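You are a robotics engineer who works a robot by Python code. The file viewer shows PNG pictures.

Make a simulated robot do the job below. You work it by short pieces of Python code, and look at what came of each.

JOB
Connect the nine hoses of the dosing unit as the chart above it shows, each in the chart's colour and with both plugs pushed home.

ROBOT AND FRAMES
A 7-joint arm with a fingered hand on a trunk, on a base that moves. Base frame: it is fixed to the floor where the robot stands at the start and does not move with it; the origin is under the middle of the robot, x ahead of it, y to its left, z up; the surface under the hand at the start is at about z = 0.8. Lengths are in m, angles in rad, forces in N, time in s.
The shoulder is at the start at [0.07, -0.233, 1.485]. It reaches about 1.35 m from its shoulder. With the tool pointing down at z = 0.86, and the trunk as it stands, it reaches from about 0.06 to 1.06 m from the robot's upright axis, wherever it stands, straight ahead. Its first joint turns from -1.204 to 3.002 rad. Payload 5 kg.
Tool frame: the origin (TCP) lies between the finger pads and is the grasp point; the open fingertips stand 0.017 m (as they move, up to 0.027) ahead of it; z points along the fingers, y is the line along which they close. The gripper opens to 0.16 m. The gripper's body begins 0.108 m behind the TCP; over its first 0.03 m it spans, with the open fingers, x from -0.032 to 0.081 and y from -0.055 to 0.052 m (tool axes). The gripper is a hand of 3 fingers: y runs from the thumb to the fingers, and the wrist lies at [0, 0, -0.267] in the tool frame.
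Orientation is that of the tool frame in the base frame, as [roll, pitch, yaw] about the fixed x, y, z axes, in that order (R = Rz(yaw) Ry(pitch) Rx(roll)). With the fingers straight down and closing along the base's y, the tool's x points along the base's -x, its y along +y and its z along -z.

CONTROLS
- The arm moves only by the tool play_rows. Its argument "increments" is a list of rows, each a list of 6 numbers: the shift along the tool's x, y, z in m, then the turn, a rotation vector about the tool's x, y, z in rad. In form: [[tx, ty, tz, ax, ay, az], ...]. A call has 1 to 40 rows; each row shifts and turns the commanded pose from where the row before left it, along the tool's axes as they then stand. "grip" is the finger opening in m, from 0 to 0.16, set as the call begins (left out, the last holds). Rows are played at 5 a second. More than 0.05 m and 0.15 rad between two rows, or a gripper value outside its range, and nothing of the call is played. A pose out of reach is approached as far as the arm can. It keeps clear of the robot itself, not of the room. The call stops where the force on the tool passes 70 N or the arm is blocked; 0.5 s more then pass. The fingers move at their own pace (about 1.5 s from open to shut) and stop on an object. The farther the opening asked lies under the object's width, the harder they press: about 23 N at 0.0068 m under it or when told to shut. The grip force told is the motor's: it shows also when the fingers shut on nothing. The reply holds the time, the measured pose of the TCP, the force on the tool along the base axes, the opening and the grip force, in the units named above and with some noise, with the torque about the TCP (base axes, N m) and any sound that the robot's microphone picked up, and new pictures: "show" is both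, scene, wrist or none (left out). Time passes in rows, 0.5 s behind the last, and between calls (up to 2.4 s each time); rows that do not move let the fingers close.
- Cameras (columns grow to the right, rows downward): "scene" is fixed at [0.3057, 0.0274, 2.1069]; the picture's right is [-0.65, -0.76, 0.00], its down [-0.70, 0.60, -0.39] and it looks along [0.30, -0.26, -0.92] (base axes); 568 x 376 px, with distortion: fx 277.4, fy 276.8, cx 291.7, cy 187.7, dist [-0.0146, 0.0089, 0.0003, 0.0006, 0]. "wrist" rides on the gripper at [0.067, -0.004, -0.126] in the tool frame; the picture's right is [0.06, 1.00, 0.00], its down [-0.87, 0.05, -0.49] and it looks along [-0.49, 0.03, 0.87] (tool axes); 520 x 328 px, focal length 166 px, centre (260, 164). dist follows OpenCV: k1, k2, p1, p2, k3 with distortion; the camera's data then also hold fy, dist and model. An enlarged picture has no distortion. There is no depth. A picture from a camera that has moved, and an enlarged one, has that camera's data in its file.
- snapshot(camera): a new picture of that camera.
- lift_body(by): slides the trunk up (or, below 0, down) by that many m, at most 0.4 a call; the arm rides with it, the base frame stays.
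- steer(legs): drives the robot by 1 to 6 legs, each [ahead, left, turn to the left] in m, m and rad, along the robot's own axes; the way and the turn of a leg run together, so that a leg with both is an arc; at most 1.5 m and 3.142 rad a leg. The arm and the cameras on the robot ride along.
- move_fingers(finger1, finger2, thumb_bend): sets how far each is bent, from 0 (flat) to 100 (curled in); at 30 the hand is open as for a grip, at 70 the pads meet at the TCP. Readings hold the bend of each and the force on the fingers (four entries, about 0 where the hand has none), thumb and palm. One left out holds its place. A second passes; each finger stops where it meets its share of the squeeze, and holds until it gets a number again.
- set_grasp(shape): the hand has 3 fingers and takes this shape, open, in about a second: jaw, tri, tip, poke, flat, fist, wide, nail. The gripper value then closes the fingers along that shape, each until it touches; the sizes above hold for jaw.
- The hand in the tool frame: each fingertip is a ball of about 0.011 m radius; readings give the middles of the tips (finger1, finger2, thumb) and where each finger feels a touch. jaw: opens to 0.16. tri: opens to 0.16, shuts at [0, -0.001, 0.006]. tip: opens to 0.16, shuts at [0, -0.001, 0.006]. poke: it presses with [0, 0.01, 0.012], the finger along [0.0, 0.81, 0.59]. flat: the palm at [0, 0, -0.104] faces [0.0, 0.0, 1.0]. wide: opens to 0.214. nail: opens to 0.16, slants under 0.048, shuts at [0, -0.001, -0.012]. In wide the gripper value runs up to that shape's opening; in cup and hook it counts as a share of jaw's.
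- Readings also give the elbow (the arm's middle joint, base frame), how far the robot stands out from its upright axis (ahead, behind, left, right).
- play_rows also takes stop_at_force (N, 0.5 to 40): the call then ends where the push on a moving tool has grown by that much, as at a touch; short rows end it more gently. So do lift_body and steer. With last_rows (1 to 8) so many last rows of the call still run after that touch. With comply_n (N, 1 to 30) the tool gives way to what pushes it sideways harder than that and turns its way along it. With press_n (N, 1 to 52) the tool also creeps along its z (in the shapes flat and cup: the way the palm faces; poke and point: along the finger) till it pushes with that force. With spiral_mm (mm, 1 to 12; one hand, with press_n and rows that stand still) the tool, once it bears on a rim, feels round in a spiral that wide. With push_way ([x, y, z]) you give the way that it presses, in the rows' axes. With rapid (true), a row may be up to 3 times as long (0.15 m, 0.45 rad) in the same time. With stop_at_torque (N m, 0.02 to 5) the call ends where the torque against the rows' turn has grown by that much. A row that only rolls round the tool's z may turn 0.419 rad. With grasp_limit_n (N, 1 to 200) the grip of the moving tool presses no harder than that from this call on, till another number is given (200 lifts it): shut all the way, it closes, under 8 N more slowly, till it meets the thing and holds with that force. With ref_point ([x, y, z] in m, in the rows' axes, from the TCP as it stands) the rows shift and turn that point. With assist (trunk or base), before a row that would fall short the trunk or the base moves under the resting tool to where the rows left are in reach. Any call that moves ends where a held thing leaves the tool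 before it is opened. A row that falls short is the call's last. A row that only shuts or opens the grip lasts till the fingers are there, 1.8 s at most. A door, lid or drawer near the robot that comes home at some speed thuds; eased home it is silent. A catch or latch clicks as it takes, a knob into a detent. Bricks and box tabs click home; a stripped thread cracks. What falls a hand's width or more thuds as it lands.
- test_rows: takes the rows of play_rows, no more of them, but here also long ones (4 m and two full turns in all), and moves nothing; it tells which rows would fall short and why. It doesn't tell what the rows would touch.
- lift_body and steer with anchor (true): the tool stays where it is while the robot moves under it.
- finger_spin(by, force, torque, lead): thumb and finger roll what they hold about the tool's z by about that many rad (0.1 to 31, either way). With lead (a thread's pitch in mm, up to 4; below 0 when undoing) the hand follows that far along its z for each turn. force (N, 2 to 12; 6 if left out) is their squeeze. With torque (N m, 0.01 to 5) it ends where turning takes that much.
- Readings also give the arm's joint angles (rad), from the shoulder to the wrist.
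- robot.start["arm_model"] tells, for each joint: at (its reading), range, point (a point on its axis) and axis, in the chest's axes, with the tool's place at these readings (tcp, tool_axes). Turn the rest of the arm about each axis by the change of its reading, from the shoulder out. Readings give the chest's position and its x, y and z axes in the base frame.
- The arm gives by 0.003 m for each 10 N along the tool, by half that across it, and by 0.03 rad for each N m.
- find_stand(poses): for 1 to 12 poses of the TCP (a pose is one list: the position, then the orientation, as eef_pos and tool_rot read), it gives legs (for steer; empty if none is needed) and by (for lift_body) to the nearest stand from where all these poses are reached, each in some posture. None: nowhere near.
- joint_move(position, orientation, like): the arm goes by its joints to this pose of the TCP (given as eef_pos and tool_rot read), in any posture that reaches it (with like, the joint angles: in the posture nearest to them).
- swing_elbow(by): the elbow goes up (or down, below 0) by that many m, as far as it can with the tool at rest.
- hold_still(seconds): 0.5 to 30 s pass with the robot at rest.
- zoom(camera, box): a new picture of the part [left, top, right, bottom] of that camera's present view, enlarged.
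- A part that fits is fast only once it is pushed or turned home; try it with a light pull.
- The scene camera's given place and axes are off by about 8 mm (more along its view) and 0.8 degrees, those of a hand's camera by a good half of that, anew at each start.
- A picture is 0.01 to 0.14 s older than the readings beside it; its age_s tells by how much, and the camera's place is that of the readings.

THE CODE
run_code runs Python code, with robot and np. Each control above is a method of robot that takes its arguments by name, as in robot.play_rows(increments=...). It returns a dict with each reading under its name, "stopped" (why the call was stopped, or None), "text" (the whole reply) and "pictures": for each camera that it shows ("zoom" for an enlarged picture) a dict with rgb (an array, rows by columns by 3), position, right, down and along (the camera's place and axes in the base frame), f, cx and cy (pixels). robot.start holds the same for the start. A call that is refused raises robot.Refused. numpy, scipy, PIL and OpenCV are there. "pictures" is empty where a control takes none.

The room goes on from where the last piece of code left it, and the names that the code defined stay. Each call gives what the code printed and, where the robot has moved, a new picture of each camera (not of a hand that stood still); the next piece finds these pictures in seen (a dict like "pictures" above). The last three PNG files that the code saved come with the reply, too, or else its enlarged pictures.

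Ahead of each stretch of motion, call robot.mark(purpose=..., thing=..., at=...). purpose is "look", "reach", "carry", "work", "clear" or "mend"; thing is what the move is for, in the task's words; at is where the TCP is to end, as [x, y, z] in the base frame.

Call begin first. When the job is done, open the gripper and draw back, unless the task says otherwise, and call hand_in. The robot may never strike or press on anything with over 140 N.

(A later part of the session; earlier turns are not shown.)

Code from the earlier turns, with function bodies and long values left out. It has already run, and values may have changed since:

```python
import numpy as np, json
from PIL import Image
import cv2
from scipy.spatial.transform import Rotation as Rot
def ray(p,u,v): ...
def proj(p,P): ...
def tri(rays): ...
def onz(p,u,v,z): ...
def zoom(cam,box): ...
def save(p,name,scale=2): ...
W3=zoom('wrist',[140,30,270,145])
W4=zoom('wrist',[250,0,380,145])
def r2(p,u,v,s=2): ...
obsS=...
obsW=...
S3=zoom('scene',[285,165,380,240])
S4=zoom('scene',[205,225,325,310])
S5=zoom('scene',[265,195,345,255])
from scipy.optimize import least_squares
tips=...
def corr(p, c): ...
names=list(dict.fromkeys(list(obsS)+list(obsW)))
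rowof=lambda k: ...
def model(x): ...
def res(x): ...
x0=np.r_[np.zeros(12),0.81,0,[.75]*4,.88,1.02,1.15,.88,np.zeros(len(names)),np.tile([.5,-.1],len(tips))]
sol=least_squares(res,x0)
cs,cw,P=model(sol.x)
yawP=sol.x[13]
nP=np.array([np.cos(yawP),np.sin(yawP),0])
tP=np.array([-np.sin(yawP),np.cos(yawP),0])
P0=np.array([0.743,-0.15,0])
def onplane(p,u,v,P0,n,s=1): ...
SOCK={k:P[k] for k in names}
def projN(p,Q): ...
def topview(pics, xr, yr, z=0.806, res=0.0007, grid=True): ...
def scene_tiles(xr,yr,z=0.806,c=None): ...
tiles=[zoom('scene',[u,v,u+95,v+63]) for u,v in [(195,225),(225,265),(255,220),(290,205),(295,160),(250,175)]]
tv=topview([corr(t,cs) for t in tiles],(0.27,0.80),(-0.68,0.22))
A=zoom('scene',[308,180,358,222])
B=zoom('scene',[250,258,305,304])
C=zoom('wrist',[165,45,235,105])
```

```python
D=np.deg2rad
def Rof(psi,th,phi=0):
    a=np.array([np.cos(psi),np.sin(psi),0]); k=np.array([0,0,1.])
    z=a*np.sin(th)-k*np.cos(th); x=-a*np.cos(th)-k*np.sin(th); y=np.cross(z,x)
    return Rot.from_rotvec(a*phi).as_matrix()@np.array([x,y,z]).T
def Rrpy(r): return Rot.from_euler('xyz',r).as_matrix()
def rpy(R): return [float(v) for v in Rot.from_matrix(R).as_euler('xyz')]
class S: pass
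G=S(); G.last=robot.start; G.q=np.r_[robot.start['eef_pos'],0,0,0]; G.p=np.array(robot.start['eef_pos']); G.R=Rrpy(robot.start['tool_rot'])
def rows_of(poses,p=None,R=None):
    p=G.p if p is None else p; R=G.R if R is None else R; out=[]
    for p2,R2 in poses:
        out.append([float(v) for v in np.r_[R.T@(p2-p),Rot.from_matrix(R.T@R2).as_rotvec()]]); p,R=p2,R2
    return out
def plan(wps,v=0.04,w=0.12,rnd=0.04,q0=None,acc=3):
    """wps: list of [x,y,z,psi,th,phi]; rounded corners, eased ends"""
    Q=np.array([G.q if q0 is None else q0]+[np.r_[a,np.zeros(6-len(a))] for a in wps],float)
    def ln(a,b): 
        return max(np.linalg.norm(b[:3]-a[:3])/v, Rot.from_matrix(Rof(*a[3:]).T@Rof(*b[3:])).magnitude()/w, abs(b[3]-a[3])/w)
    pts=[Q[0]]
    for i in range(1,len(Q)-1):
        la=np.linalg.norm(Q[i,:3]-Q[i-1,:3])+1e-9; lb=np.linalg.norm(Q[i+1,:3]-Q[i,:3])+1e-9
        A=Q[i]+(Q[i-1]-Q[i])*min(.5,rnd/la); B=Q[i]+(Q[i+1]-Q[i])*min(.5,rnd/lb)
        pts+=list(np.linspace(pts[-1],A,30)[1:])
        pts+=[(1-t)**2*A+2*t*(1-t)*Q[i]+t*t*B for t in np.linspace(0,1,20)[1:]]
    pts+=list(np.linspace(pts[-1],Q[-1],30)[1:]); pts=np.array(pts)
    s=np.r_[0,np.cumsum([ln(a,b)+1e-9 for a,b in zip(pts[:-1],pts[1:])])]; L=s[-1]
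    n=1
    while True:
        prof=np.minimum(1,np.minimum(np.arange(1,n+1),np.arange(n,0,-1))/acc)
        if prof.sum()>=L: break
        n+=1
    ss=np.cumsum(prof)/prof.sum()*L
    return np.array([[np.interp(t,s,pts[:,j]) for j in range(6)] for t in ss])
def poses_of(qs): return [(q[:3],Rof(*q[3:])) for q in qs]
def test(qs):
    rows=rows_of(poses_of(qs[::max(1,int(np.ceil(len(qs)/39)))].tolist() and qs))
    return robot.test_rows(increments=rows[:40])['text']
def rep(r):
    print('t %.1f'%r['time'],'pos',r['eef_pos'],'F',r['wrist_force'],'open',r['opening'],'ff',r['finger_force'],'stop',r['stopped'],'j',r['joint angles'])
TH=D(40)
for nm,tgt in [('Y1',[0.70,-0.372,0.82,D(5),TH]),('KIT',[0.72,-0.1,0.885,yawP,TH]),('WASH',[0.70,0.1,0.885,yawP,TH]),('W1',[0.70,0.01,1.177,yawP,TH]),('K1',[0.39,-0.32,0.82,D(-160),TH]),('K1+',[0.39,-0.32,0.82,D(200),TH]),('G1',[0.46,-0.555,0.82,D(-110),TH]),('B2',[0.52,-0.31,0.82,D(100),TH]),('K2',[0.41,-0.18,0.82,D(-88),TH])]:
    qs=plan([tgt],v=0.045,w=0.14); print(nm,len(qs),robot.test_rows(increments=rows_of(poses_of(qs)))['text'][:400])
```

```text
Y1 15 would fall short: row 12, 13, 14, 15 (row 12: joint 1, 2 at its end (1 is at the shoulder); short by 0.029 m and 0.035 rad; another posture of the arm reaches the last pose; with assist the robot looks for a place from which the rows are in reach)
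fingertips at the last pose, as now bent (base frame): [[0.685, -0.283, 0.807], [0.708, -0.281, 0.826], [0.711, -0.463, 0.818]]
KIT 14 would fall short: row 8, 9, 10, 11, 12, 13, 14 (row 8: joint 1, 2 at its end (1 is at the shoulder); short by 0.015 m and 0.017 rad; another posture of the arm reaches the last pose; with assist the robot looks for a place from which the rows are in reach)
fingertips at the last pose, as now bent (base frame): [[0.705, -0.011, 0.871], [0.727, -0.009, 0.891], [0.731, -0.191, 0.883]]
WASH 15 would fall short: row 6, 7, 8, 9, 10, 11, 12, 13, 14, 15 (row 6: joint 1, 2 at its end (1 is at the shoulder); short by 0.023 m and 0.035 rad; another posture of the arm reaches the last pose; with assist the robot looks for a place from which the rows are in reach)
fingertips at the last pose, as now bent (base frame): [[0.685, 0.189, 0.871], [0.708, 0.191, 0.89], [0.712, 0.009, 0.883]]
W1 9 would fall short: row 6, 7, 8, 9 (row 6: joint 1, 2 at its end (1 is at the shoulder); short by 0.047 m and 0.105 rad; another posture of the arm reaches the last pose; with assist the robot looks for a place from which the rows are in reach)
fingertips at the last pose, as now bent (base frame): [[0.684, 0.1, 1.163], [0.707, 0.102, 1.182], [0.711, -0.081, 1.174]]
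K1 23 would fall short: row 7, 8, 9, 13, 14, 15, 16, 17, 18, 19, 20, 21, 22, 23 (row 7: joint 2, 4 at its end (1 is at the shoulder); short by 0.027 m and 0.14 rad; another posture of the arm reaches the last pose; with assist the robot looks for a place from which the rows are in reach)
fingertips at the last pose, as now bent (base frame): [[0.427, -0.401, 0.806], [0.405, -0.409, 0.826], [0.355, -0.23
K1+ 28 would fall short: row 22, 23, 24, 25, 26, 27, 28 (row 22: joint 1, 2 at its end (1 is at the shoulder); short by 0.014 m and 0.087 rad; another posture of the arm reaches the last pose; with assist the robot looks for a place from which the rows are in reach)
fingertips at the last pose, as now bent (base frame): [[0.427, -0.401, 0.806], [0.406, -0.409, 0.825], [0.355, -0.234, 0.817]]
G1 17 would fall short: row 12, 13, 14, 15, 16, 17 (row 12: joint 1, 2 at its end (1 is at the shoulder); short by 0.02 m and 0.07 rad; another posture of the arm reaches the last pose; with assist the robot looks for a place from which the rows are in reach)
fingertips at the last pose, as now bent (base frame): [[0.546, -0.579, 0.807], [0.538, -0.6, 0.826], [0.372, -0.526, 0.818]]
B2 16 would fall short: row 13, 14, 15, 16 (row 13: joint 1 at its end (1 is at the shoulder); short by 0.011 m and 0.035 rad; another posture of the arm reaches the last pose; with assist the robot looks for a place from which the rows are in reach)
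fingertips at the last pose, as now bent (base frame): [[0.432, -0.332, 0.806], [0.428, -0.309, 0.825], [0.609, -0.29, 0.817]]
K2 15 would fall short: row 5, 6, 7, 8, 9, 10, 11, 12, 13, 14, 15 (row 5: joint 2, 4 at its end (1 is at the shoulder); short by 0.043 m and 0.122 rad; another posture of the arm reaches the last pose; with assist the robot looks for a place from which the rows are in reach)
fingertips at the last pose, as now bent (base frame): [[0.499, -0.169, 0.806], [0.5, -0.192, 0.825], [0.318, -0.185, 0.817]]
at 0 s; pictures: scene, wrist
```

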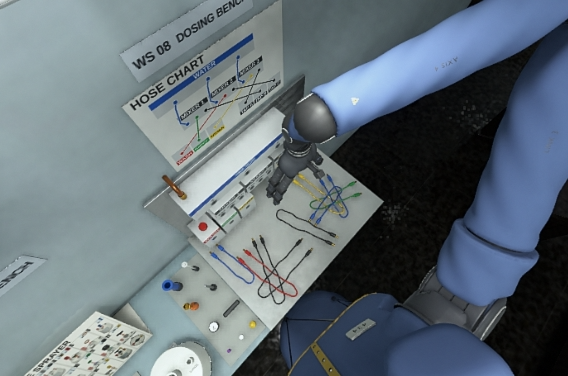

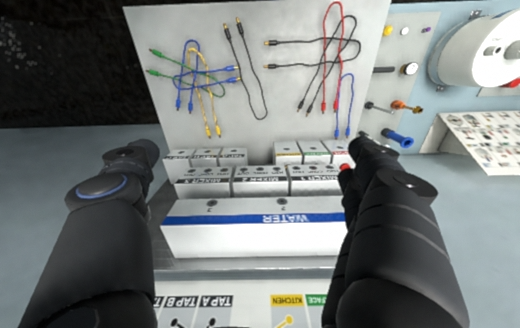

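```python
AM=robot.start['arm_model']; q_at=np.array(AM['at']); RNG=np.array(AM['range']); AX=np.array(AM['axis']); AX/=np.linalg.norm(AX,axis=1)[:,None]; PT=np.array(AM['point'])
TA_=np.array(AM['tool_axes']); U,_,Vt=np.linalg.svd(TA_); TA_=U@Vt
print(TA_)
def rodr(a,t):
    K=np.array([[0,-a[2],a[1]],[a[2],0,-a[0]],[-a[1],a[0],0]]); return np.eye(3)+np.sin(t)*K+(1-np.cos(t))*K@K
def fk(q,chest=None,full=False):
    R=np.eye(3); t=np.zeros(3); pts=[];axs=[]
    for i in range(7):
        pts.append(R@PT[i]+t); axs.append(R@AX[i])
        Ri=rodr(AX[i],q[i]-q_at[i]); t=t+R@(PT[i]-Ri@PT[i]); R=R@Ri
    p=R@np.array(AM['tcp'])+t; Rt=R@TA_.T
    c=np.array([0.005,-0.0066,1.484]) if chest is None else np.array(chest)
    if full: return p+c,Rt,np.array(pts)+c,np.array(axs)
    return p+c,Rt
print(fk(q_at),Rrpy(robot.start['tool_rot']))
def ik(p,R,q0,chest=None,it=60,wn=0.15):
    q=np.array(q0,float); mid=RNG.mean(1); half=(RNG[:,1]-RNG[:,0])/2
    for k in range(it):
        pp,RR,pts,axs=fk(q,chest,True)
        e=np.r_[p-pp,0.3*Rot.from_matrix(R@RR.T).as_rotvec()]
        J=np.vstack([np.cross(axs,pp-pts).T,0.3*axs.T])
        Ji=J.T@np.linalg.inv(J@J.T+1e-4*np.eye(6))
        u=(q-mid)/half
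        dq=Ji@e+(np.eye(7)-Ji@J)@(-wn*u**5)*(k<it-8)
        m=np.abs(dq).max()
        q=np.clip(q+dq*min(1,0.3/(m+1e-9)),RNG[:,0],RNG[:,1])
    pp,RR,pts,axs=fk(q,chest,True)
    err=np.linalg.norm(np.r_[p-pp,0.3*Rot.from_matrix(R@RR.T).as_rotvec()])
    return q,err,pts
def margin(q): return np.minimum(q-RNG[:,0],RNG[:,1]-q).min()
rng=np.random.default_rng(0)
TG=[('Y1',[0.70,-0.372,0.82,D(5),TH]),('TC',[0.75,-0.5,0.885,yawP,TH]),('WASH',[0.70,0.1,0.885,yawP,TH]),('W1',[0.70,0.01,1.177,yawP,TH]),('W3',[0.70,-0.31,1.177,yawP,TH]),('K1',[0.39,-0.32,0.82,D(-160),TH]),('G1',[0.46,-0.555,0.82,D(-110),TH]),('B2',[0.52,-0.31,0.82,D(100),TH]),('K2',[0.41,-0.18,0.82,D(-88),TH])]
for nm,t in TG:
    sols=[]
    for i in range(14):
        q,e,pts=ik(np.array(t[:3]),Rof(*t[3:]),rng.uniform(RNG[:,0],RNG[:,1]))
        if e<1e-3 and all(np.abs(q-s[0]).max()>0.5 for s in sols): sols.append((q,pts[3]))
    print(nm)
    for q,el in sols: print('   ',q.round(2),'elbow',el.round(2),'m %.2f'%margin(q))
```

```text
[[-1.      0.0005 -0.006 ]
 [ 0.0005  1.     -0.0067]
 [ 0.006  -0.0067 -1.    ]]
(array([ 0.5448, -0.2088,  1.3441]), array([[-1.    ,  0.0005,  0.006 ],
       [ 0.0005,  1.    , -0.0067],
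       [-0.006 , -0.0067, -1.    ]])) [[-1.     -0.0006 -0.001 ]
 [-0.0006  1.      0.0016]
 [ 0.001   0.0016 -1.    ]]
Y1
    [-0.1   0.09  0.35  1.93 -0.81 -1.05 -1.09] elbow [ 0.05 -0.3   0.93] m 0.50
    [ 1.47 -0.32  2.38  1.93  0.81 -1.05  1.54] elbow [ 0.61 -0.08  1.41] m 0.08
    [ 0.76  1.15 -1.52  1.95 -0.15 -0.74  0.02] elbow [ 0.25 -0.73  1.3 ] m 0.56
TC
    [ 0.66 -0.34  1.07  1.79  1.23 -1.46  2.32] elbow [ 0.42 -0.08  1.07] m 0.06
    [ 0.04  1.   -0.28  1.85 -0.66 -0.61 -0.25] elbow [ 0.12 -0.7   1.18] m 0.67
    [ 0.96  1.29 -1.59  1.86 -0.28 -0.49  0.09] elbow [ 0.23 -0.76  1.38] m 0.65
WASH
    [ 1.21  0.25 -1.83  1.85 -1.22 -1.12  1.42] elbow [ 0.59 -0.34  1.28] m 0.24
    [ 0.5   0.32 -1.26  1.9   0.63 -1.45 -1.  ] elbow [ 0.34 -0.38  1.01] m 0.56
W1
    [ 1.97  0.28 -2.07  2.25 -1.21 -0.6   1.85] elbow [ 0.58 -0.36  1.69] m 0.25
    [ 0.79  0.41 -1.13  2.27  0.78 -1.98 -1.21] elbow [ 0.46 -0.43  1.13] m 0.02
    [ 0.4   0.09 -0.57  2.28 -0.07 -1.95 -1.  ] elbow [ 0.32 -0.27  0.98] m 0.06
W3
    [-0.79  2.25  0.46  2.36 -0.59 -0.59  1.03] elbow [ 0.36 -0.66  1.72] m 0.15
    [ 2.2  -0.39  2.44  2.36  0.97 -0.62  1.26] elbow [ 0.51 -0.04  1.78] m 0.01
    [ 1.45  1.17 -1.47  2.35 -1.21 -0.64  0.95] elbow [ 0.32 -0.74  1.46] m 0.16
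    [ 0.27 -0.02  0.16  2.37  0.3  -1.97 -2.07] elbow [ 0.26 -0.23  0.95] m 0.04
K1
    [ 1.39  0.65 -2.25  1.89 -1.31  0.17 -2.29] elbow [ 0.52 -0.55  1.38] m 0.15
G1
B2
    [ 0.62  1.16 -1.2   1.81 -0.93  0.23 -1.29] elbow [ 0.23 -0.74  1.29] m 0.54
K2
    [ 1.45 -0.09 -2.51  2.02 -1.39 -0.15 -2.58] elbow [ 0.62 -0.16  1.39] m 0.06
at 0 s; pictures: none, as the robot has not moved
```

```python
def track(qs,q0,chest=None):
    q=q0; worst=0; mm=9; out=[]
    for t in qs:
        q,e,pts=ik(t[:3],Rof(*t[3:]),q,chest,it=14); worst=max(worst,e); mm=min(mm,margin(q)); out.append(q)
    return q,worst,mm,pts
import time; t0=time.time()
for chest in ([0.005,-0.007,1.484],[0.005,-0.007,1.545],[-0.1,0.1,1.545],[-0.15,0.0,1.484]):
  for th in (D(35),):
    print('chest',chest,'th',th)
    home=np.array([0.6,-0.2,1.0,yawP,th,0])
    qh,e,_=ik(home[:3],Rof(*home[3:]),[0.8,1.1,-1.5,2,-0.3,-0.7,0],chest)
    for nm,t in TG+[('far',[0.42,0.0,0.82,D(-170),0]),('far+',[0.42,0.0,0.82,D(170),0]),('K1+',[0.39,-0.32,0.82,D(200),0]),('G1+',[0.46,-0.555,0.82,D(250),0]),('near',[0.4,-0.1,0.82,0,0])]:
        t=list(t); t[4]=th
        q,w,mm,pts=track(plan([t],q0=home,v=0.06,w=0.2,acc=1),qh,chest)
        print('  ',nm,q.round(2),'err %.3f m %.2f'%(w,mm),'elbow',pts[3].round(2))
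print(time.time()-t0)
```

```text
chest [0.005, -0.007, 1.484] th 0.6108652381980153
   Y1 [ 0.85  1.13 -1.56  1.94 -0.35 -0.72  0.17] err 0.000 m 0.20 elbow [ 0.28 -0.73  1.31]
   TC [ 0.93  1.27 -1.49  1.84 -0.47 -0.48  0.15] err 0.000 m 0.19 elbow [ 0.24 -0.76  1.37]
   WASH [ 1.3   0.22 -1.9   1.84 -1.2  -0.96  1.47] err 0.000 m 0.19 elbow [ 0.6  -0.32  1.33]
   W1 [ 1.94  0.32 -2.    2.22 -1.23 -0.49  1.77] err 0.000 m 0.13 elbow [ 0.58 -0.38  1.67]
   W3 [ 1.65  1.14 -1.67  2.32 -1.21 -0.53  1.  ] err 0.000 m 0.12 elbow [ 0.34 -0.73  1.51]
   K1 [ 1.16  0.78 -1.88  1.93 -1.47 -0.05  3.  ] err 0.297 m 0.00 elbow [ 0.46 -0.6   1.31]
   G1 [ 1.37  0.92 -2.21  1.91 -1.47 -0.48  3.  ] err 0.021 m 0.00 elbow [ 0.42 -0.66  1.39]
   B2 [ 0.86  1.18 -1.5   1.87 -0.83  0.17 -1.2 ] err 0.000 m 0.14 elbow [ 0.26 -0.74  1.33]
   K2 [ 1.37  0.09 -2.35  2.06 -1.47 -0.31  3.  ] err 0.195 m 0.00 elbow [ 0.62 -0.26  1.35]
   far [ 1.03  0.29 -1.64  1.74 -1.47 -0.05  3.  ] err 0.438 m 0.00 elbow [ 0.54 -0.36  1.2 ]
   far+ [ 1.22  0.4  -1.91  1.8  -1.18  0.19 -1.59] err 0.000 m 0.12 elbow [ 0.56 -0.42  1.29]
   K1+ [ 1.36  0.71 -2.17  1.94 -1.32  0.06 -2.28] err 0.000 m 0.12 elbow [ 0.5  -0.58  1.37]
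   G1+ [ 1.57  0.78 -2.57  1.93 -1.25 -0.37 -3.  ] err 0.045 m 0.00 elbow [ 0.49 -0.61  1.46]
   near [ 1.36 -0.4  -2.57  2.34 -1.47 -1.09  3.  ] err 0.196 m 0.00 elbow [0.56 0.   1.35]
chest [0.005, -0.007, 1.545] th 0.6108652381980153
   Y1 [ 0.66  1.08 -1.41  1.84 -0.26 -0.7   0.04] err 0.000 m 0.28 elbow [ 0.26 -0.71  1.32]
   TC [ 0.73  1.21 -1.33  1.76 -0.4  -0.48  0.05] err 0.000 m 0.27 elbow [ 0.23 -0.75  1.38]
   WASH [ 0.97  0.31 -1.59  1.75 -1.08 -1.17  1.01] err 0.000 m 0.27 elbow [ 0.52 -0.37  1.24]
   W1 [ 1.81  0.33 -1.99  2.18 -1.26 -0.61  1.75] err 0.000 m 0.10 elbow [ 0.6  -0.38  1.66]
   W3 [ 1.34  1.14 -1.46  2.29 -1.19 -0.64  0.9 ] err 0.000 m 0.19 elbow [ 0.33 -0.73  1.49]
   K1 [ 1.01  0.75 -1.78  1.81 -1.47 -0.15  3.  ] err 0.274 m 0.00 elbow [ 0.44 -0.59  1.31]
   G1 [ 1.22  0.9  -2.12  1.79 -1.44 -0.54  3.  ] err 0.004 m 0.00 elbow [ 0.42 -0.65  1.4 ]
   B2 [ 0.75  1.12 -1.44  1.76 -0.82  0.16 -1.28] err 0.000 m 0.22 elbow [ 0.26 -0.72  1.35]
   K2 [ 1.25  0.11 -2.33  1.94 -1.47 -0.4   3.  ] err 0.172 m 0.00 elbow [ 0.6  -0.27  1.35]
   far [ 0.92  0.27 -1.58  1.62 -1.47 -0.18  3.  ] err 0.409 m 0.00 elbow [ 0.51 -0.35  1.21]
   far+ [ 1.13  0.38 -1.9   1.69 -1.18  0.14 -1.68] err 0.000 m 0.20 elbow [ 0.55 -0.41  1.31]
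   K1+ [ 1.25  0.68 -2.15  1.83 -1.3   0.01 -2.34] err 0.000 m 0.16 elbow [ 0.5  -0.57  1.39]
   G1+ [ 1.49  0.7  -2.57  1.83 -1.14 -0.36 -3.  ] err 0.062 m 0.00 elbow [ 0.51 -0.58  1.48]
   near [ 1.06  0.49 -2.35  2.2  -0.4  -1.54  1.07] err 0.000 m 0.20 elbow [ 0.5  -0.48  1.28]
chest [-0.1, 0.1, 1.545] th 0.6108652381980153
   Y1 [ 0.68  1.05 -1.26  1.57 -0.39 -0.46 -0.03] err 0.000 m 0.49 elbow [ 0.17 -0.6   1.31]
   TC [ 0.77  1.12 -1.21  1.41 -0.51 -0.25 -0.08] err 0.000 m 0.49 elbow [ 0.17 -0.62  1.36]
   WASH [ 0.84  0.49 -1.34  1.68 -0.79 -1.06  0.45] err 0.000 m 0.45 elbow [ 0.36 -0.36  1.21]
   W1 [ 1.52  0.64 -1.64  2.02 -1.29 -0.66  1.21] err 0.000 m 0.17 elbow [ 0.44 -0.43  1.52]
   W3 [ 1.14  1.19 -1.19  1.99 -1.09 -0.5   0.51] err 0.000 m 0.38 elbow [ 0.19 -0.64  1.46]
   K1 [ 1.08  0.79 -1.77  1.55 -1.47 -0.1   3.  ] err 0.184 m 0.00 elbow [ 0.33 -0.5   1.35]
   G1 [ 1.13  0.96 -1.88  1.48 -1.41 -0.55  2.61] err 0.000 m 0.00 elbow [ 0.28 -0.57  1.39]
   B2 [ 0.87  1.06 -1.45  1.43 -0.96  0.36 -1.46] err 0.000 m 0.43 elbow [ 0.2  -0.6   1.35]
   K2 [ 1.29  0.36 -2.27  1.83 -1.47 -0.48  3.  ] err 0.068 m 0.00 elbow [ 0.47 -0.3   1.38]
   far [ 1.    0.37 -1.59  1.45 -1.47 -0.11  3.  ] err 0.334 m 0.00 elbow [ 0.42 -0.3   1.26]
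   far+ [ 1.22  0.46 -1.97  1.53 -1.2   0.29 -1.92] err 0.000 m 0.26 elbow [ 0.45 -0.35  1.36]
   K1+ [ 1.34  0.71 -2.23  1.58 -1.3   0.13 -2.63] err 0.000 m 0.17 elbow [ 0.39 -0.47  1.43]
   G1+ [ 1.58  0.69 -2.57  1.55 -0.99 -0.14 -3.  ] err 0.196 m 0.00 elbow [ 0.41 -0.47  1.52]
   near [ 0.46  0.94 -1.6   2.14  0.46 -1.16 -0.4 ] err 0.000 m 0.33 elbow [ 0.13 -0.56  1.23]
chest [-0.15, 0.0, 1.484] th 0.6108652381980153
   Y1 [ 0.92  0.96 -1.44  1.63 -0.51 -0.57  0.17] err 0.000 m 0.50 elbow [ 0.2  -0.67  1.28]
   TC [ 1.    1.05 -1.39  1.5  -0.6  -0.36  0.09] err 0.000 m 0.50 elbow [ 0.18 -0.7   1.33]
   WASH [ 1.13  0.29 -1.57  1.54 -1.   -0.93  0.85] err 0.000 m 0.38 elbow [ 0.41 -0.35  1.25]
   W1 [ 1.73  0.42 -1.79  1.87 -1.24 -0.5   1.31] err 0.000 m 0.21 elbow [ 0.44 -0.42  1.56]
   W3 [ 1.51  1.   -1.5   1.95 -1.16 -0.47  0.75] err 0.000 m 0.30 elbow [ 0.25 -0.68  1.47]
   K1 [ 1.24  0.65 -1.86  1.59 -1.47  0.04  3.  ] err 0.234 m 0.00 elbow [ 0.36 -0.54  1.33]
   G1 [ 1.39  0.79 -2.15  1.57 -1.45 -0.35  2.84] err 0.000 m 0.02 elbow [ 0.32 -0.6   1.39]
   B2 [ 1.03  0.99 -1.54  1.53 -0.94  0.32 -1.26] err 0.000 m 0.43 elbow [ 0.21 -0.68  1.31]
   K2 [ 1.42  0.18 -2.27  1.79 -1.47 -0.27  3.  ] err 0.082 m 0.00 elbow [ 0.46 -0.3   1.38]
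   far [ 1.11  0.2  -1.6   1.35 -1.47 -0.03  3.  ] err 0.363 m 0.00 elbow [ 0.42 -0.3   1.24]
   far+ [ 1.34  0.29 -2.01  1.46 -1.18  0.43 -1.81] err 0.000 m 0.28 elbow [ 0.45 -0.36  1.35]
   K1+ [ 1.47  0.56 -2.27  1.61 -1.3   0.28 -2.49] err 0.000 m 0.17 elbow [ 0.4  -0.5   1.41]
   G1+ [ 1.65  0.57 -2.57  1.63 -1.1  -0.08 -3.  ] err 0.129 m 0.00 elbow [ 0.4  -0.52  1.49]
   near [ 0.86  0.71 -1.69  2.15 -0.88 -1.34  0.96] err 0.000 m 0.35 elbow [ 0.26 -0.57  1.19]
5.667264699935913
at 0 s; pictures: none, as the robot has not moved
```

```python
TG2=[('TC',[0.75,-0.5,0.885,yawP]),('WASH',[0.70,0.1,0.885,yawP]),('W1',[0.70,0.01,1.177,yawP]),('K1',[0.39,-0.32,0.82,D(200)]),('G1',[0.46,-0.555,0.82,D(-110)]),('B2',[0.52,-0.31,0.82,D(100)]),('K2',[0.41,-0.18,0.82,D(-88)]),('far',[0.42,0.0,0.82,D(170)]),('near',[0.4,-0.1,0.82,0]),('m130',[0.45,-0.3,0.82,D(-130)])]
for cz in (1.53,1.4):
 for cx in (-0.12,-0.22,-0.32):
  for cy in (0.1,0.2,0.3):
    chest=[cx,cy,cz]; th=D(35)
    home=np.array([0.6,-0.2,1.0,yawP,th,0])
    qh,e,_=ik(home[:3],Rof(*home[3:]),[0.8,1.1,-1.5,2,-0.3,-0.7,0],chest)
    s=''
    for nm,t in TG2:
        q,w,mm,pts=track(plan([t+[th]],q0=home,v=0.08,w=0.25,acc=1),qh,chest)
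        s+=' %s %s'%(nm,'%.2f'%mm if w<0.003 else ' X  ')
    print(chest,s)
```

```text
[-0.12, 0.1, 1.53]  TC 0.53 WASH 0.48 W1 0.17 K1 0.16 G1 0.00 B2 0.46 K2  X   far 0.25 near 0.34 m130  X  
[-0.12, 0.2, 1.53]  TC 0.60 WASH 0.50 W1 0.17 K1 0.14 G1 0.04 B2 0.43 K2  X   far 0.22 near 0.36 m130  X  
[-0.12, 0.3, 1.53]  TC 0.70 WASH 0.56 W1 0.23 K1 0.02 G1 0.13 B2 0.36 K2  X   far 0.20 near 0.41 m130  X  
[-0.22, 0.1, 1.53]  TC 0.71 WASH 0.60 W1 0.21 K1 0.19 G1 0.01 B2 0.45 K2  X   far 0.25 near 0.49 m130  X  
[-0.22, 0.2, 1.53]  TC 0.77 WASH 0.68 W1 0.24 K1 0.09 G1 0.04 B2 0.40 K2  X   far 0.24 near 0.50 m130  X  
[-0.22, 0.3, 1.53]  TC 0.48 WASH 0.75 W1 0.29 K1  X   G1 0.17 B2 0.38 K2  X   far 0.22 near 0.54 m130  X  
[-0.32, 0.1, 1.53]  TC 0.63 WASH 0.62 W1 0.27 K1 0.00 G1 0.00 B2 0.43 K2  X   far 0.24 near 0.66 m130  X  
[-0.32, 0.2, 1.53]  TC 0.14 WASH 0.68 W1 0.31 K1  X   G1 0.12 B2 0.40 K2  X   far 0.21 near 0.66 m130  X  
[-0.32, 0.3, 1.53]  TC  X   WASH 0.72 W1 0.35 K1  X   G1 0.34 B2 0.12 K2  X   far 0.12 near 0.70 m130  X  
[-0.12, 0.1, 1.4]  TC 0.41 WASH 0.32 W1 0.18 K1 0.10 G1 0.00 B2 0.33 K2  X   far 0.24 near 0.14 m130  X  
[-0.12, 0.2, 1.4]  TC 0.48 WASH 0.38 W1 0.15 K1 0.04 G1  X   B2 0.31 K2  X   far 0.19 near 0.14 m130  X  
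[-0.12, 0.3, 1.4]  TC 0.59 WASH 0.44 W1 0.13 K1 0.00 G1 0.00 B2 0.20 K2  X   far 0.14 near 0.20 m130  X  
[-0.22, 0.1, 1.4]  TC 0.52 WASH 0.40 W1 0.22 K1 0.13 G1 0.00 B2 0.39 K2  X   far 0.24 near 0.30 m130  X  
[-0.22, 0.2, 1.4]  TC 0.57 WASH 0.45 W1 0.20 K1 0.09 G1 0.00 B2 0.29 K2 0.00 far 0.21 near 0.30 m130  X  
[-0.22, 0.3, 1.4]  TC 0.61 WASH 0.52 W1 0.20 K1  X   G1 0.02 B2 0.21 K2  X   far 0.17 near 0.34 m130  X  
[-0.32, 0.1, 1.4]  TC 0.53 WASH 0.44 W1 0.24 K1 0.02 G1 0.00 B2 0.36 K2 0.01 far 0.24 near 0.46 m130  X  
[-0.32, 0.2, 1.4]  TC 0.56 WASH 0.49 W1 0.24 K1  X   G1 0.01 B2 0.30 K2 0.00 far 0.22 near 0.48 m130  X  
[-0.32, 0.3, 1.4]  TC 0.11 WASH 0.54 W1 0.25 K1  X   G1 0.07 B2 0.20 K2  X   far 0.18 near 0.52 m130  X
at 0 s; pictures: none, as the robot has not moved
```

```python
chest=[-0.195,0.193,1.53]
hov=np.array([0.58,-0.385,0.96,D(5),D(35),0])
qh,e,pts=ik(hov[:3],Rof(*hov[3:]),[0.8,1.1,-1.5,2,-0.3,-0.7,0],chest); print(qh,e,pts[3])
for t in np.linspace(0,1,9):
    p,R,pts,_=fk(q_at+(qh-q_at)*t,chest,True); print(p.round(3),pts[3].round(2))
robot.mark(purpose='reach',thing='yellow hose',at=[0.35,-0.01,1.385])
r=robot.steer(legs=[[-0.2,0.2,0]]); print(r['text'])
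r=robot.lift_body(by=0.045); rep(r)
r=robot.set_grasp(shape='tip'); print(r['text']); G.last=r
```

```text
[ 0.8066  1.3026 -1.2427  1.725  -0.5555 -0.3415  0.0675] 6.218077338405109e-16 [ 0.0114 -0.567   1.4161]
[ 0.345 -0.009  1.39 ] [ 0.13 -0.35  1.92]
[ 0.412 -0.114  1.414] [ 0.04 -0.42  1.9 ]
[ 0.454 -0.229  1.419] [-0.03 -0.48  1.86]
[ 0.474 -0.338  1.392] [-0.09 -0.53  1.79]
[ 0.484 -0.421  1.331] [-0.12 -0.57  1.71]
[ 0.495 -0.468  1.243] [-0.12 -0.59  1.62]
[ 0.515 -0.472  1.141] [-0.1  -0.6   1.54]
[ 0.544 -0.44   1.043] [-0.05 -0.59  1.47]
[ 0.58  -0.385  0.96 ] [ 0.01 -0.57  1.42]
time: 2.6
eef_pos: [0.3452, -0.0185, 1.3387]
tool_rot: [3.14, -0.002, 3.137]
wrist_force: [0.6, -1.2, 0.7]
moment: [-0.02, -0.01, 0.0]
opening: 0.16
finger_force: 0.0
shape: jaw
bend: [30.0, 30.0, 30.0]
finger forces: [0.0, 0.0, 0.2, 0.0, 0.0, 0.0]
fingertips: [[0.0144, 0.0902, 0.0061], [-0.0149, 0.0898, 0.0063], [0.0001, -0.0922, 0.0056]]
joint angles: [-0.525, 2.499, 0.768, 2.332, -0.986, 0.522, 1.513]
elbow: [0.1217, -0.3534, 1.8731]
trunk travel left (down, up): [-0.875, 0.065]
robot x, y, heading: [-0.2046, 0.1975, -0.005]
stands out: [0.602, 0.28, 0.28, 0.653]
chest position: [-0.1984, 0.1926, 1.4841]
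chest axes: [[1.0, -0.0061, -0.0029], [0.0061, 1.0, 0.0036], [0.0028, -0.0036, 1.0]]
t 3.8 pos [0.3454, -0.0197, 1.3828] F [-0.2, 0.2, 0.0] open 0.16 ff 0.1 stop None j [-0.52, 2.499, 0.768, 2.334, -0.986, 0.527, 1.513]
time: 4.7
eef_pos: [0.3453, -0.0194, 1.3831]
tool_rot: [3.14, -0.002, 3.137]
wrist_force: [0.4, 0.4, 0.0]
moment: [0.0, 0.03, 0.01]
opening: 0.16
finger_force: 0.1
shape: tip
bend: [30.0, 30.0, 30.0]
finger forces: [0.0, 0.1, 0.0, 0.0, 0.0, 0.0]
fingertips: [[0.0144, 0.0902, 0.0061], [-0.0149, 0.0898, 0.0063], [0.0001, -0.0922, 0.0056]]
joint angles: [-0.52, 2.499, 0.768, 2.334, -0.988, 0.529, 1.513]
elbow: [0.1197, -0.354, 1.9172]
trunk travel left (down, up): [-0.92, 0.02]
robot x, y, heading: [-0.2045, 0.1974, -0.005]
stands out: [0.602, 0.28, 0.28, 0.654]
chest position: [-0.1962, 0.1903, 1.5272]
chest axes: [[1.0, -0.0061, -0.0032], [0.0061, 1.0, 0.004], [0.0032, -0.004, 1.0]]
at 5 s; pictures: scene, wrist
```

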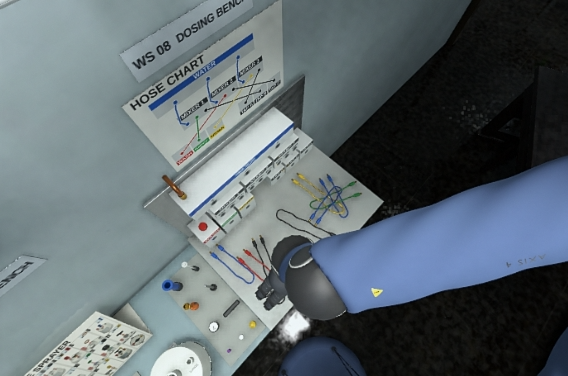

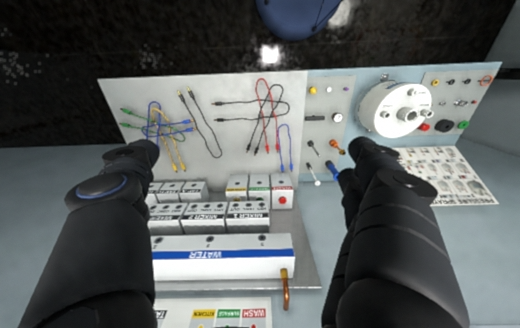

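```python
def pose_of(r): return np.array(r['eef_pos']),Rrpy(r['tool_rot'])
def cam_now(cam):
    r=robot.snapshot(camera=cam); return r
def zoom_at(cam,P,full,c,half=None):
    u,v=proj(corr(full,c),P); w,h=(95,63) if cam=='scene' else (87,55)
    if half: w,h=half*2,half*2*h/w
    H,W=full['rgb'].shape[:2]
    u=np.clip(u,w/2,W-w/2); v=np.clip(v,h/2,H-h/2)
    return zoom(cam,[u-w/2,v-h/2,u+w/2,v+h/2])
def rect(p,C,e1,e2,half=0.03,res=0.0002):
    a=np.arange(-half,half+res/2,res); A,B=np.meshgrid(a,a)
    Q=C+A[...,None]*e1+B[...,None]*e2
    u,v,_=projN(p,Q)
    return cv2.remap(p['rgb'],u.astype(np.float32),v.astype(np.float32),cv2.INTER_CUBIC),a
UP=np.array([0,0,1.])
def find_sock(p,c,C,rad=0.0115,search=0.012,dbg=None):
    pc=corr(p,c); res=0.0002
    im,a=rect(pc,C,-tP,-UP,0.03,res); g=cv2.GaussianBlur(im.astype(np.float32).mean(2),(0,0),1)
    k=np.arange(-75,76)*res; rr=np.hypot(*np.meshgrid(k,k))
    T=np.where(rr<rad,0,1).astype(np.float32); M=((rr>rad-0.004)&(rr<rad+0.0025)).astype(np.float32)
    T=(T-(T*M).sum()/M.sum())*M
    sc=cv2.filter2D(g,-1,T/np.abs(T).sum()*2)
    AA,BB=np.meshgrid(a,a); sc[np.hypot(AA,BB)>search]=-1e3
    i,j=np.unravel_index(sc.argmax(),sc.shape)
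    # refine by radial edges
    cx,cy=j,i; ang=np.linspace(0,2*np.pi,72,endpoint=False); rs=np.arange((rad-0.003)/res,(rad+0.003)/res,0.5)
    X=(cx+rs[None]*np.cos(ang)[:,None]).astype(np.float32); Y=(cy+rs[None]*np.sin(ang)[:,None]).astype(np.float32)
    pr=cv2.remap(g,X,Y,cv2.INTER_LINEAR); gr=np.gradient(cv2.GaussianBlur(pr,(9,1),2),axis=1); e=gr.argmax(1); ok=gr.max(1)>0.3*np.median(gr.max(1))
    ex=cx+rs[e]*np.cos(ang); ey=cy+rs[e]*np.sin(ang)
    f=least_squares(lambda x:(np.hypot(ex-x[0],ey-x[1])-x[2])[ok],[cx,cy,rad/res],loss='cauchy',f_scale=1.0)
    Q=C-tP*(a[0]+f.x[0]*res)-UP*(a[0]+f.x[1]*res)
    inl=(np.abs(f.fun)<2).sum()/72
    if dbg is not None:
        im=im.copy(); cv2.circle(im,(int(round(f.x[0])),int(round(f.x[1]))),int(round(f.x[2])),(255,0,0),1); dbg.append(im)
    return proj(pc,Q),Q,f.x[2]*res,sc.max(),inl
def sheet(ims,n=6,name='a.png',sc=0.7):
    ims=[cv2.resize(i,None,fx=sc,fy=sc,interpolation=cv2.INTER_AREA) for i in ims]
    while len(ims)%n: ims.append(np.zeros_like(ims[0]))
    Image.fromarray(np.vstack([np.hstack(ims[i:i+n]) for i in range(0,len(ims),n)])).save(name)
OBS=[]  # (cam, socket, picture meta, uv)
meta=lambda p:{k:v for k,v in p.items() if k!='rgb'}
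fs=seen['scene']; dbg=[]
for k in SOCK:
    p=zoom_at('scene',SOCK[k],fs,cs); uv,Q,rad,s,inl=find_sock(p,cs,SOCK[k],dbg=dbg); print(k,(Q-SOCK[k])*1000,'%.4f %.0f %.2f'%(rad,s,inl))
sheet(dbg)
save(zoom('wrist',[140,165,310,275]),'b.png'); save(zoom('scene',[245,120,340,183]),'c.png')
```

```text
W1 [-0.0255  0.2724  0.217 ] 0.0120 66 0.99
M1H [ 0.0065 -0.0698 -0.0366] 0.0121 61 1.00
M1C [ 0.002  -0.0211  0.1027] 0.0121 63 0.97
M1O [ 0.0121 -0.1295  0.234 ] 0.0121 63 0.97
WASH [ 0.007  -0.0746  0.1131] 0.0121 60 0.97
SURF [ 0.0118 -0.1266  0.8542] 0.0121 56 0.86
KIT [-0.0089  0.0949  1.3481] 0.0121 57 0.90
W2 [-0.0005  0.005   0.7653] 0.0120 67 1.00
M2H [ 0.0083 -0.0886  0.3278] 0.0122 63 0.97
M2C [ 0.0129 -0.1375  0.4878] 0.0121 64 0.99
M2O [ 0.0024 -0.0261  0.6795] 0.0120 65 0.99
W3 [ 0.0655 -0.7001  1.1897] 0.0120 70 0.96
TC [-0.1236  1.3219  3.8261] 0.0120 52 0.88
TB [-0.1091  1.1669  2.7904] 0.0121 51 0.99
TA [-0.0878  0.9394  2.0079] 0.0120 53 0.99
M3O [ 0.013  -0.1387  1.4166] 0.0121 61 0.89
M3C [-0.0137  0.147   0.8105] 0.0121 61 0.93
M3H [ 0.0066 -0.071   0.7803] 0.0121 63 0.97
at 5 s; pictures: a.png, b.png, c.png
```

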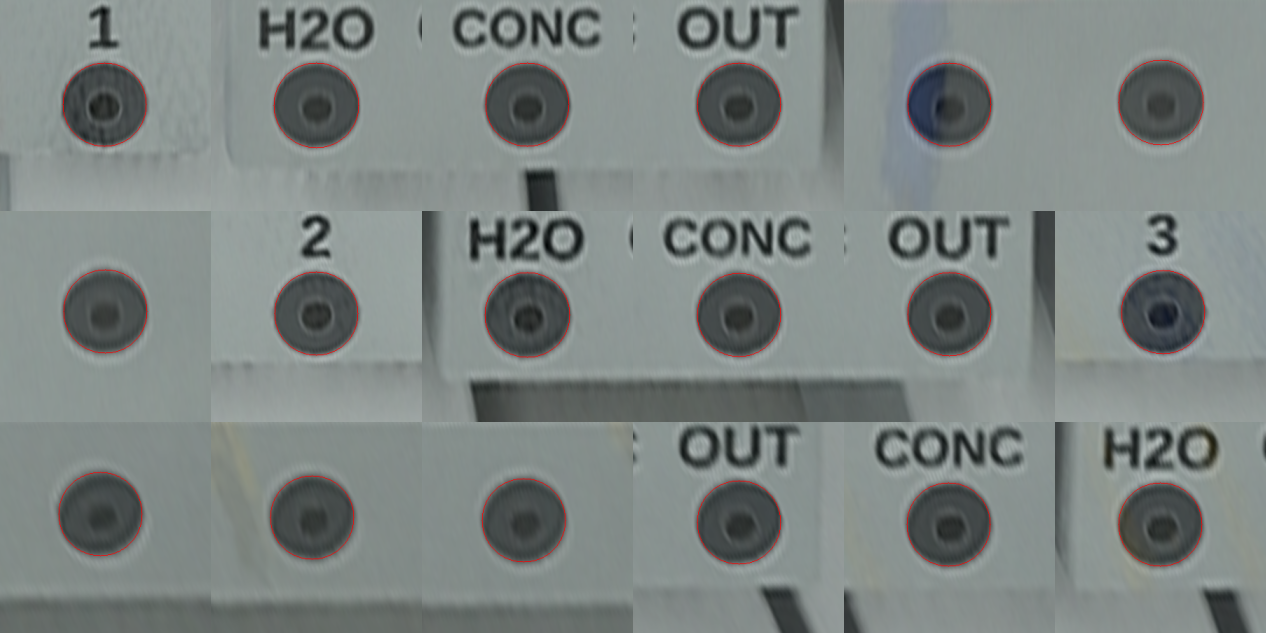

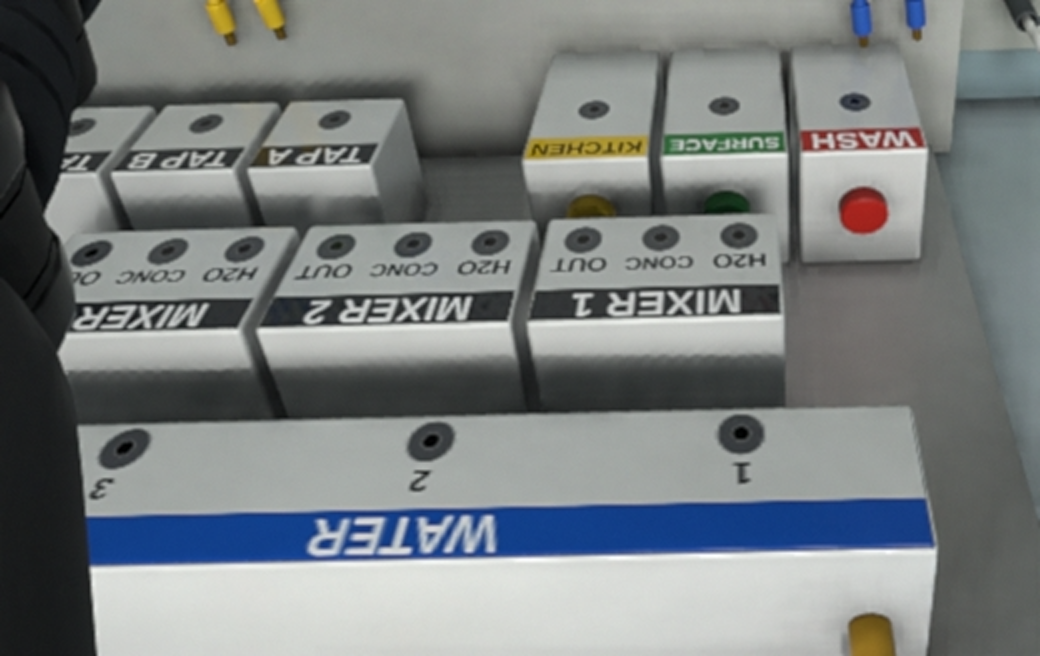

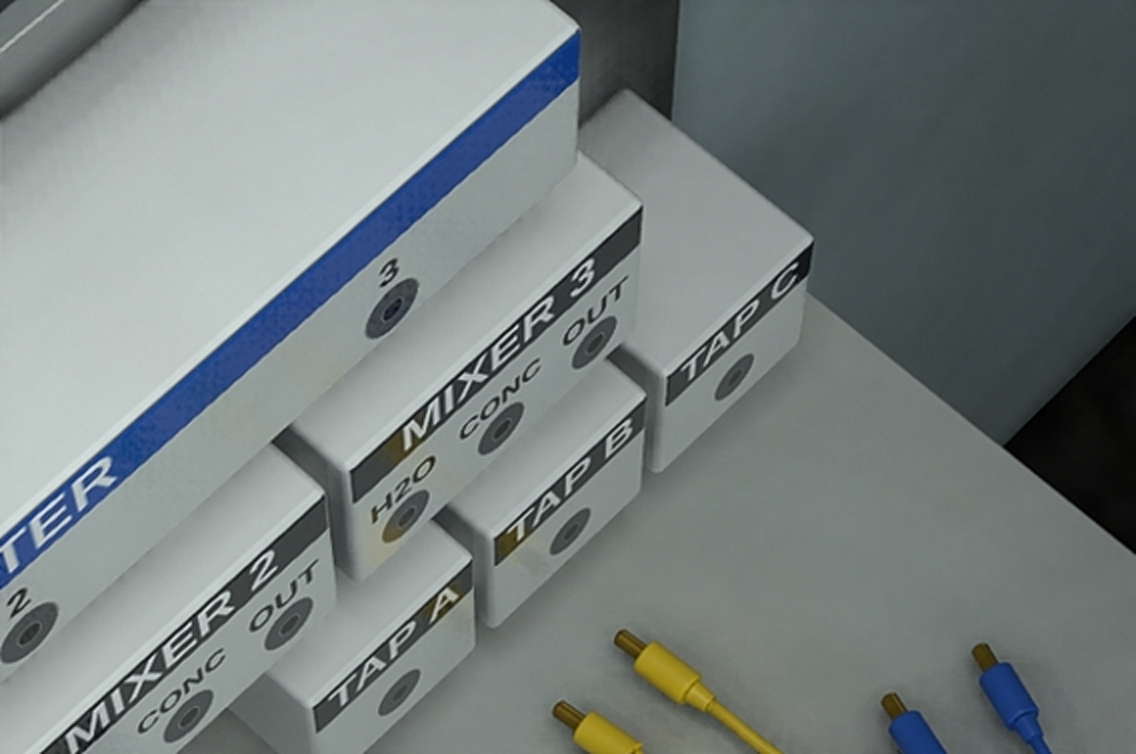

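```python
VIEW=[0]
def collect(cam,c,keys=None,search=0.012,minin=0.75,dbg=None,verbose=True):
    full=robot.snapshot(camera=cam)['pictures'][cam]; VIEW[0]+=1; n=0
    H,W=full['rgb'].shape[:2]
    for k in (keys or SOCK):
        fc=corr(full,c); d=SOCK[k]-fc['position']
        if d@fc['along']<0.03: continue
        u,v=proj(fc,SOCK[k])
        if not(12<u<W-12 and 12<v<H-12): continue
        p=zoom_at(cam,SOCK[k],full,c)
        try: uv,Q,rad,s,inl=find_sock(p,c,SOCK[k],rad=0.012,search=search,dbg=dbg)
        except Exception as e: continue
        ok=inl>minin and abs(rad-0.012)<0.0008 and s>25
        if verbose: print(k,((Q-SOCK[k])*1000).round(1),'%.4f %.0f %.2f'%(rad,s,inl),ok)
        if ok: OBS.append((cam,k,meta(p),uv,VIEW[0])); n+=1
    return n
print(collect('scene',cs,verbose=False)); print(collect('wrist',cw))
hov=np.array([0.60,-0.382,0.94,D(5),D(35),0])
qh,e,pts=ik(hov[:3],Rof(*hov[3:]),qh,G.last['chest position'])
robot.mark(purpose='reach',thing='yellow hose',at=hov[:3].tolist())
r=robot.joint_move(position=hov[:3].tolist(),orientation=rpy(Rof(*hov[3:])),like=qh.tolist()); print(r['text'])
G.last=r; G.q=hov.copy(); G.p=hov[:3].copy(); G.R=Rof(*hov[3:])
```

```text
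18
W1 [ 0.2 -2.2  1.2] 0.0119 89 1.00 True
M1H [ 0.3 -2.9  1.5] 0.0120 78 1.00 True
M1C [ 0.3 -2.7  1.5] 0.0120 82 1.00 True
M1O [ 0.3 -2.7  1.5] 0.0120 78 1.00 True
WASH [ 0.3 -3.5  2.1] 0.0120 78 0.99 True
SURF [ 0.3 -3.2  1.9] 0.0120 75 0.99 True
KIT [ 0.3 -3.1  1.9] 0.0120 83 0.92 True
W2 [ 0.2 -2.1  1.1] 0.0119 82 1.00 True
M2H [ 0.3 -2.8  1.4] 0.0121 75 1.00 True
M2C [ 0.3 -2.7  1.4] 0.0120 81 1.00 True
M2O [ 0.2 -2.6  1.3] 0.0120 76 1.00 True
W3 [ 0.3 -2.9  0.9] 0.0119 92 1.00 True
TC [ 0.3 -3.2  0.5] 0.0118 39 0.64 False
TB [ 0.3 -3.   0.4] 0.0120 70 0.93 True
TA [ 0.3 -2.9  0. ] 0.0119 69 0.99 True
M3O [ 0.3 -3.4  1.1] 0.0120 77 0.99 True
M3C [ 0.3 -2.9  1.2] 0.0120 83 0.99 True
M3H [ 0.3 -2.9  1.3] 0.0120 74 1.00 True
17
time: 11.5
eef_pos: [0.5996, -0.3808, 0.9407]
tool_rot: [3.135, 0.609, -3.063]
wrist_force: [0.0, 0.1, -0.5]
moment: [0.01, -0.01, -0.02]
opening: 0.16
finger_force: 0.0
shape: tip
bend: [30.0, 30.0, 30.0]
finger forces: [0.0, 0.0, 0.1, 0.1, 0.0, 0.0]
fingertips: [[0.0144, 0.0902, 0.0061], [-0.0149, 0.0898, 0.0063], [0.0001, -0.0922, 0.0056]]
joint angles: [0.723, 1.241, -1.107, 1.684, -0.602, -0.374, 0.031]
elbow: [0.018, -0.5581, 1.3807]
trunk travel left (down, up): [-0.92, 0.02]
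robot x, y, heading: [-0.2044, 0.1974, -0.005]
stands out: [0.833, 0.28, 0.28, 0.849]
chest position: [-0.1972, 0.1882, 1.5294]
chest axes: [[1.0, -0.006, -0.0031], [0.006, 1.0, 0.006], [0.0031, -0.0061, 1.0]]
at 12 s; pictures: scene, wrist, 095_zoom.png, 096_zoom.png, 097_zoom.png
```

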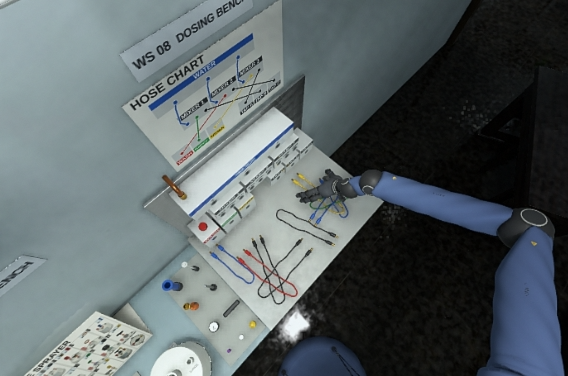

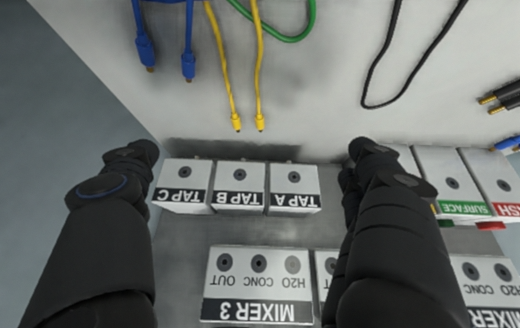

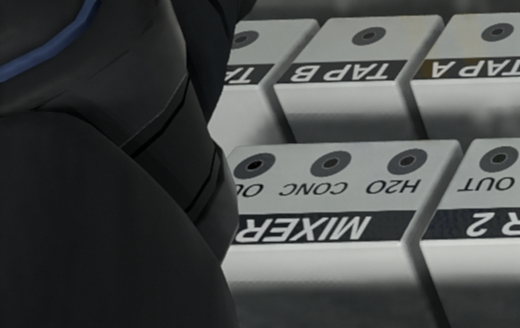

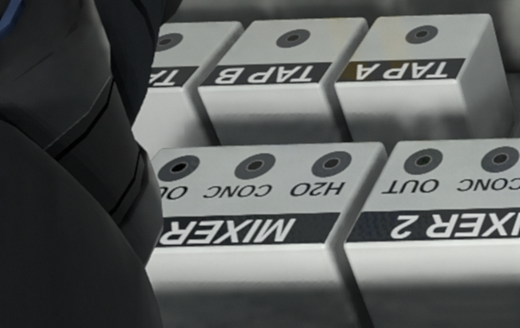

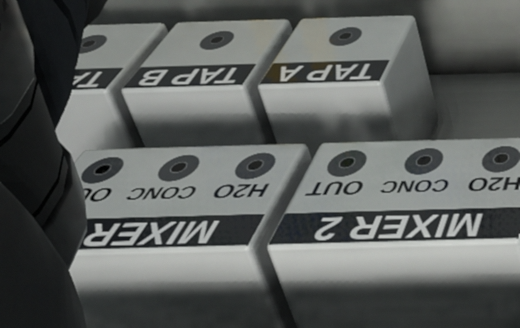

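```python
print(collect('wrist',cw))
SN=list(SOCK)
def ba(verbose=True):
    global cs,cw,SOCK,yawP,nP,tP,P0,BAx
    views=sorted({o[4] for o in OBS if o[0]=='wrist'})
    pre=[]
    for cam,k,m,uv,vi in OBS:
        R=np.array([m['right'],m['down'],m['along']]).T; U,_,Vt=np.linalg.svd(R)
        pre.append((cam=='wrist',SN.index(k),U@Vt,np.array(m['position']),np.array([(uv[0]-m['cx'])/m['f'],(uv[1]-m['cy'])/m['f']]),views.index(vi) if cam=='wrist' else 0))
    isw=np.array([a[0] for a in pre]); si=np.array([a[1] for a in pre]); Rs=np.array([a[2] for a in pre]); ps=np.array([a[3] for a in pre]); xy=np.array([a[4] for a in pre]); vi=np.array([a[5] for a in pre])
    rows=np.array([rowof(k) for k in SN])
    def mdl(x):
        yaw=x[12]; n=np.array([np.cos(yaw),np.sin(yaw),0]); t=np.array([-n[1],n[0],0])
        return np.array([0,-0.15,0])+np.outer(x[13:17][rows],n)+np.outer(x[21:39],t)+np.outer(x[17:21][rows],UP)
    def res(x):
        Q=mdl(x)[si]; dv=x[39:].reshape(-1,6)
        c=np.where(isw[:,None],x[6:12]+dv[vi],x[:6])
        d=np.einsum('nji,nj->ni',Rs,Q-ps)-c[:,3:]
        d=Rot.from_rotvec(c[:,:3]).inv().apply(d)
        e=(d[:,:2]/d[:,2:]-xy)/np.where(isw,0.001,0.0002)[:,None]
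        return np.r_[e.ravel(),x[:3]/0.012,x[3:6]/0.008,x[6:9]/0.007,x[9:12]/0.004,(dv/np.array([.0007]*3+[.0003]*3)).ravel(),(x[13:17]-x[14])/0.0003]
    x0=np.r_[cs,cw,yawP,[(SOCK[k]-[0,-0.15,0])@nP for k in('SURF','M2H','W2','TB')],[SOCK[k][2] for k in('SURF','M2H','W2','TB')],[(SOCK[k]-[0,-0.15,0])@tP for k in SN],np.zeros(6*len(views))]
    s=least_squares(res,x0,loss='soft_l1',x_scale=0.001); x=s.x; BAx=x
    cs,cw,yawP=x[:6],x[6:12],x[12]; nP=np.array([np.cos(yawP),np.sin(yawP),0]); tP=np.array([-nP[1],nP[0],0])
    old=SOCK; SOCK=dict(zip(SN,mdl(x))); P0=SOCK['M2H']*[1,1,0]
    if verbose:
        print('cs',cs,'cw',cw,'yaw',yawP,'rms',np.sqrt(np.mean(s.fun[:2*len(OBS)]**2))); print('depth',x[13:17],'z',x[17:21]); print('t',dict(zip(SN,(x[21:39]*1000).round(1).tolist())))
        print('moved mm',np.mean([SOCK[k]-old[k] for k in SN],0)*1000); print('last view',x[-6:]*1000)
ba()
ms=[robot.snapshot(camera='wrist') for i in range(5)]
for m in ms: print(m['pictures']['wrist']['position'],m['pictures']['wrist']['along'],m.get('eef_pos'),m.get('time'))
save(zoom('wrist',[205,90,292,145]),'a.png'); save(zoom('scene',[285,160,380,223]),'b.png')
```

```text
M1H [-0.7  7.1  5. ] 0.0124 74 1.00 True
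M1C [-0.6  6.4  4.9] 0.0124 80 1.00 True
M1O [-0.5  5.2 11.9] 0.0120 1 0.36 False
WASH [-0.9  9.6  3.9] 0.0124 74 1.00 True
SURF [-0.7  7.9  3.8] 0.0124 69 1.00 True
KIT [ 0.6 -6.  11.9] 0.0124 5 0.26 False
M2H [ 0.3 -2.7 12.4] 0.0118 0 0.22 False
M2C [ 0.7 -7.3  9.4] 0.0113 6 0.24 False
M2O [-0.3  3.   4.5] 0.0123 44 0.60 False
TC [ 0.1 -1.3  1.2] 0.0123 72 1.00 True
TB [-0.   0.4  1. ] 0.0123 76 1.00 True
TA [-0.2  1.9  0.7] 0.0122 80 1.00 True
M3O [ 0.  -0.   4.3] 0.0124 71 1.00 True
M3C [-0.1  1.2  4.4] 0.0124 81 1.00 True
M3H [-0.2  1.9  4.5] 0.0124 57 1.00 True
10
cs [-0.0166  0.0131  0.0008  0.0029 -0.0013  0.0077] cw [ 0.0024 -0.0016 -0.0033  0.0006 -0.      0.0038] yaw 0.09531011827568692 rms 0.12221663438712248
depth [0.7345 0.7345 0.7345 0.7345] z [0.8874 1.0293 1.1742 0.8902]
t {'W1': 89.2, 'M1H': 89.4, 'M1C': 39.3, 'M1O': -10.8, 'WASH': 179.3, 'SURF': 79.3, 'KIT': -20.7, 'W2': -70.7, 'M2H': -70.6, 'M2C': -120.7, 'M2O': -170.7, 'W3': -230.6, 'TC': -420.5, 'TB': -320.5, 'TA': -220.5, 'M3O': -330.6, 'M3C': -280.4, 'M3H': -230.4}
moved mm [-4.8096 -1.6174 -0.0114]
last view [-0.0805 -0.2006  0.1177 -0.0382  0.035   0.0101]
[ 0.4737 -0.397   1.0057] [ 0.8945  0.1066 -0.434 ] None None
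[ 0.4737 -0.397   1.0057] [ 0.8945  0.1066 -0.434 ] None None
[ 0.4737 -0.397   1.0057] [ 0.8945  0.1066 -0.434 ] None None
[ 0.4737 -0.397   1.0057] [ 0.8945  0.1066 -0.434 ] None None
[ 0.4737 -0.397   1.0057] [ 0.8945  0.1066 -0.434 ] None None
at 12 s; pictures: a.png, b.png
```

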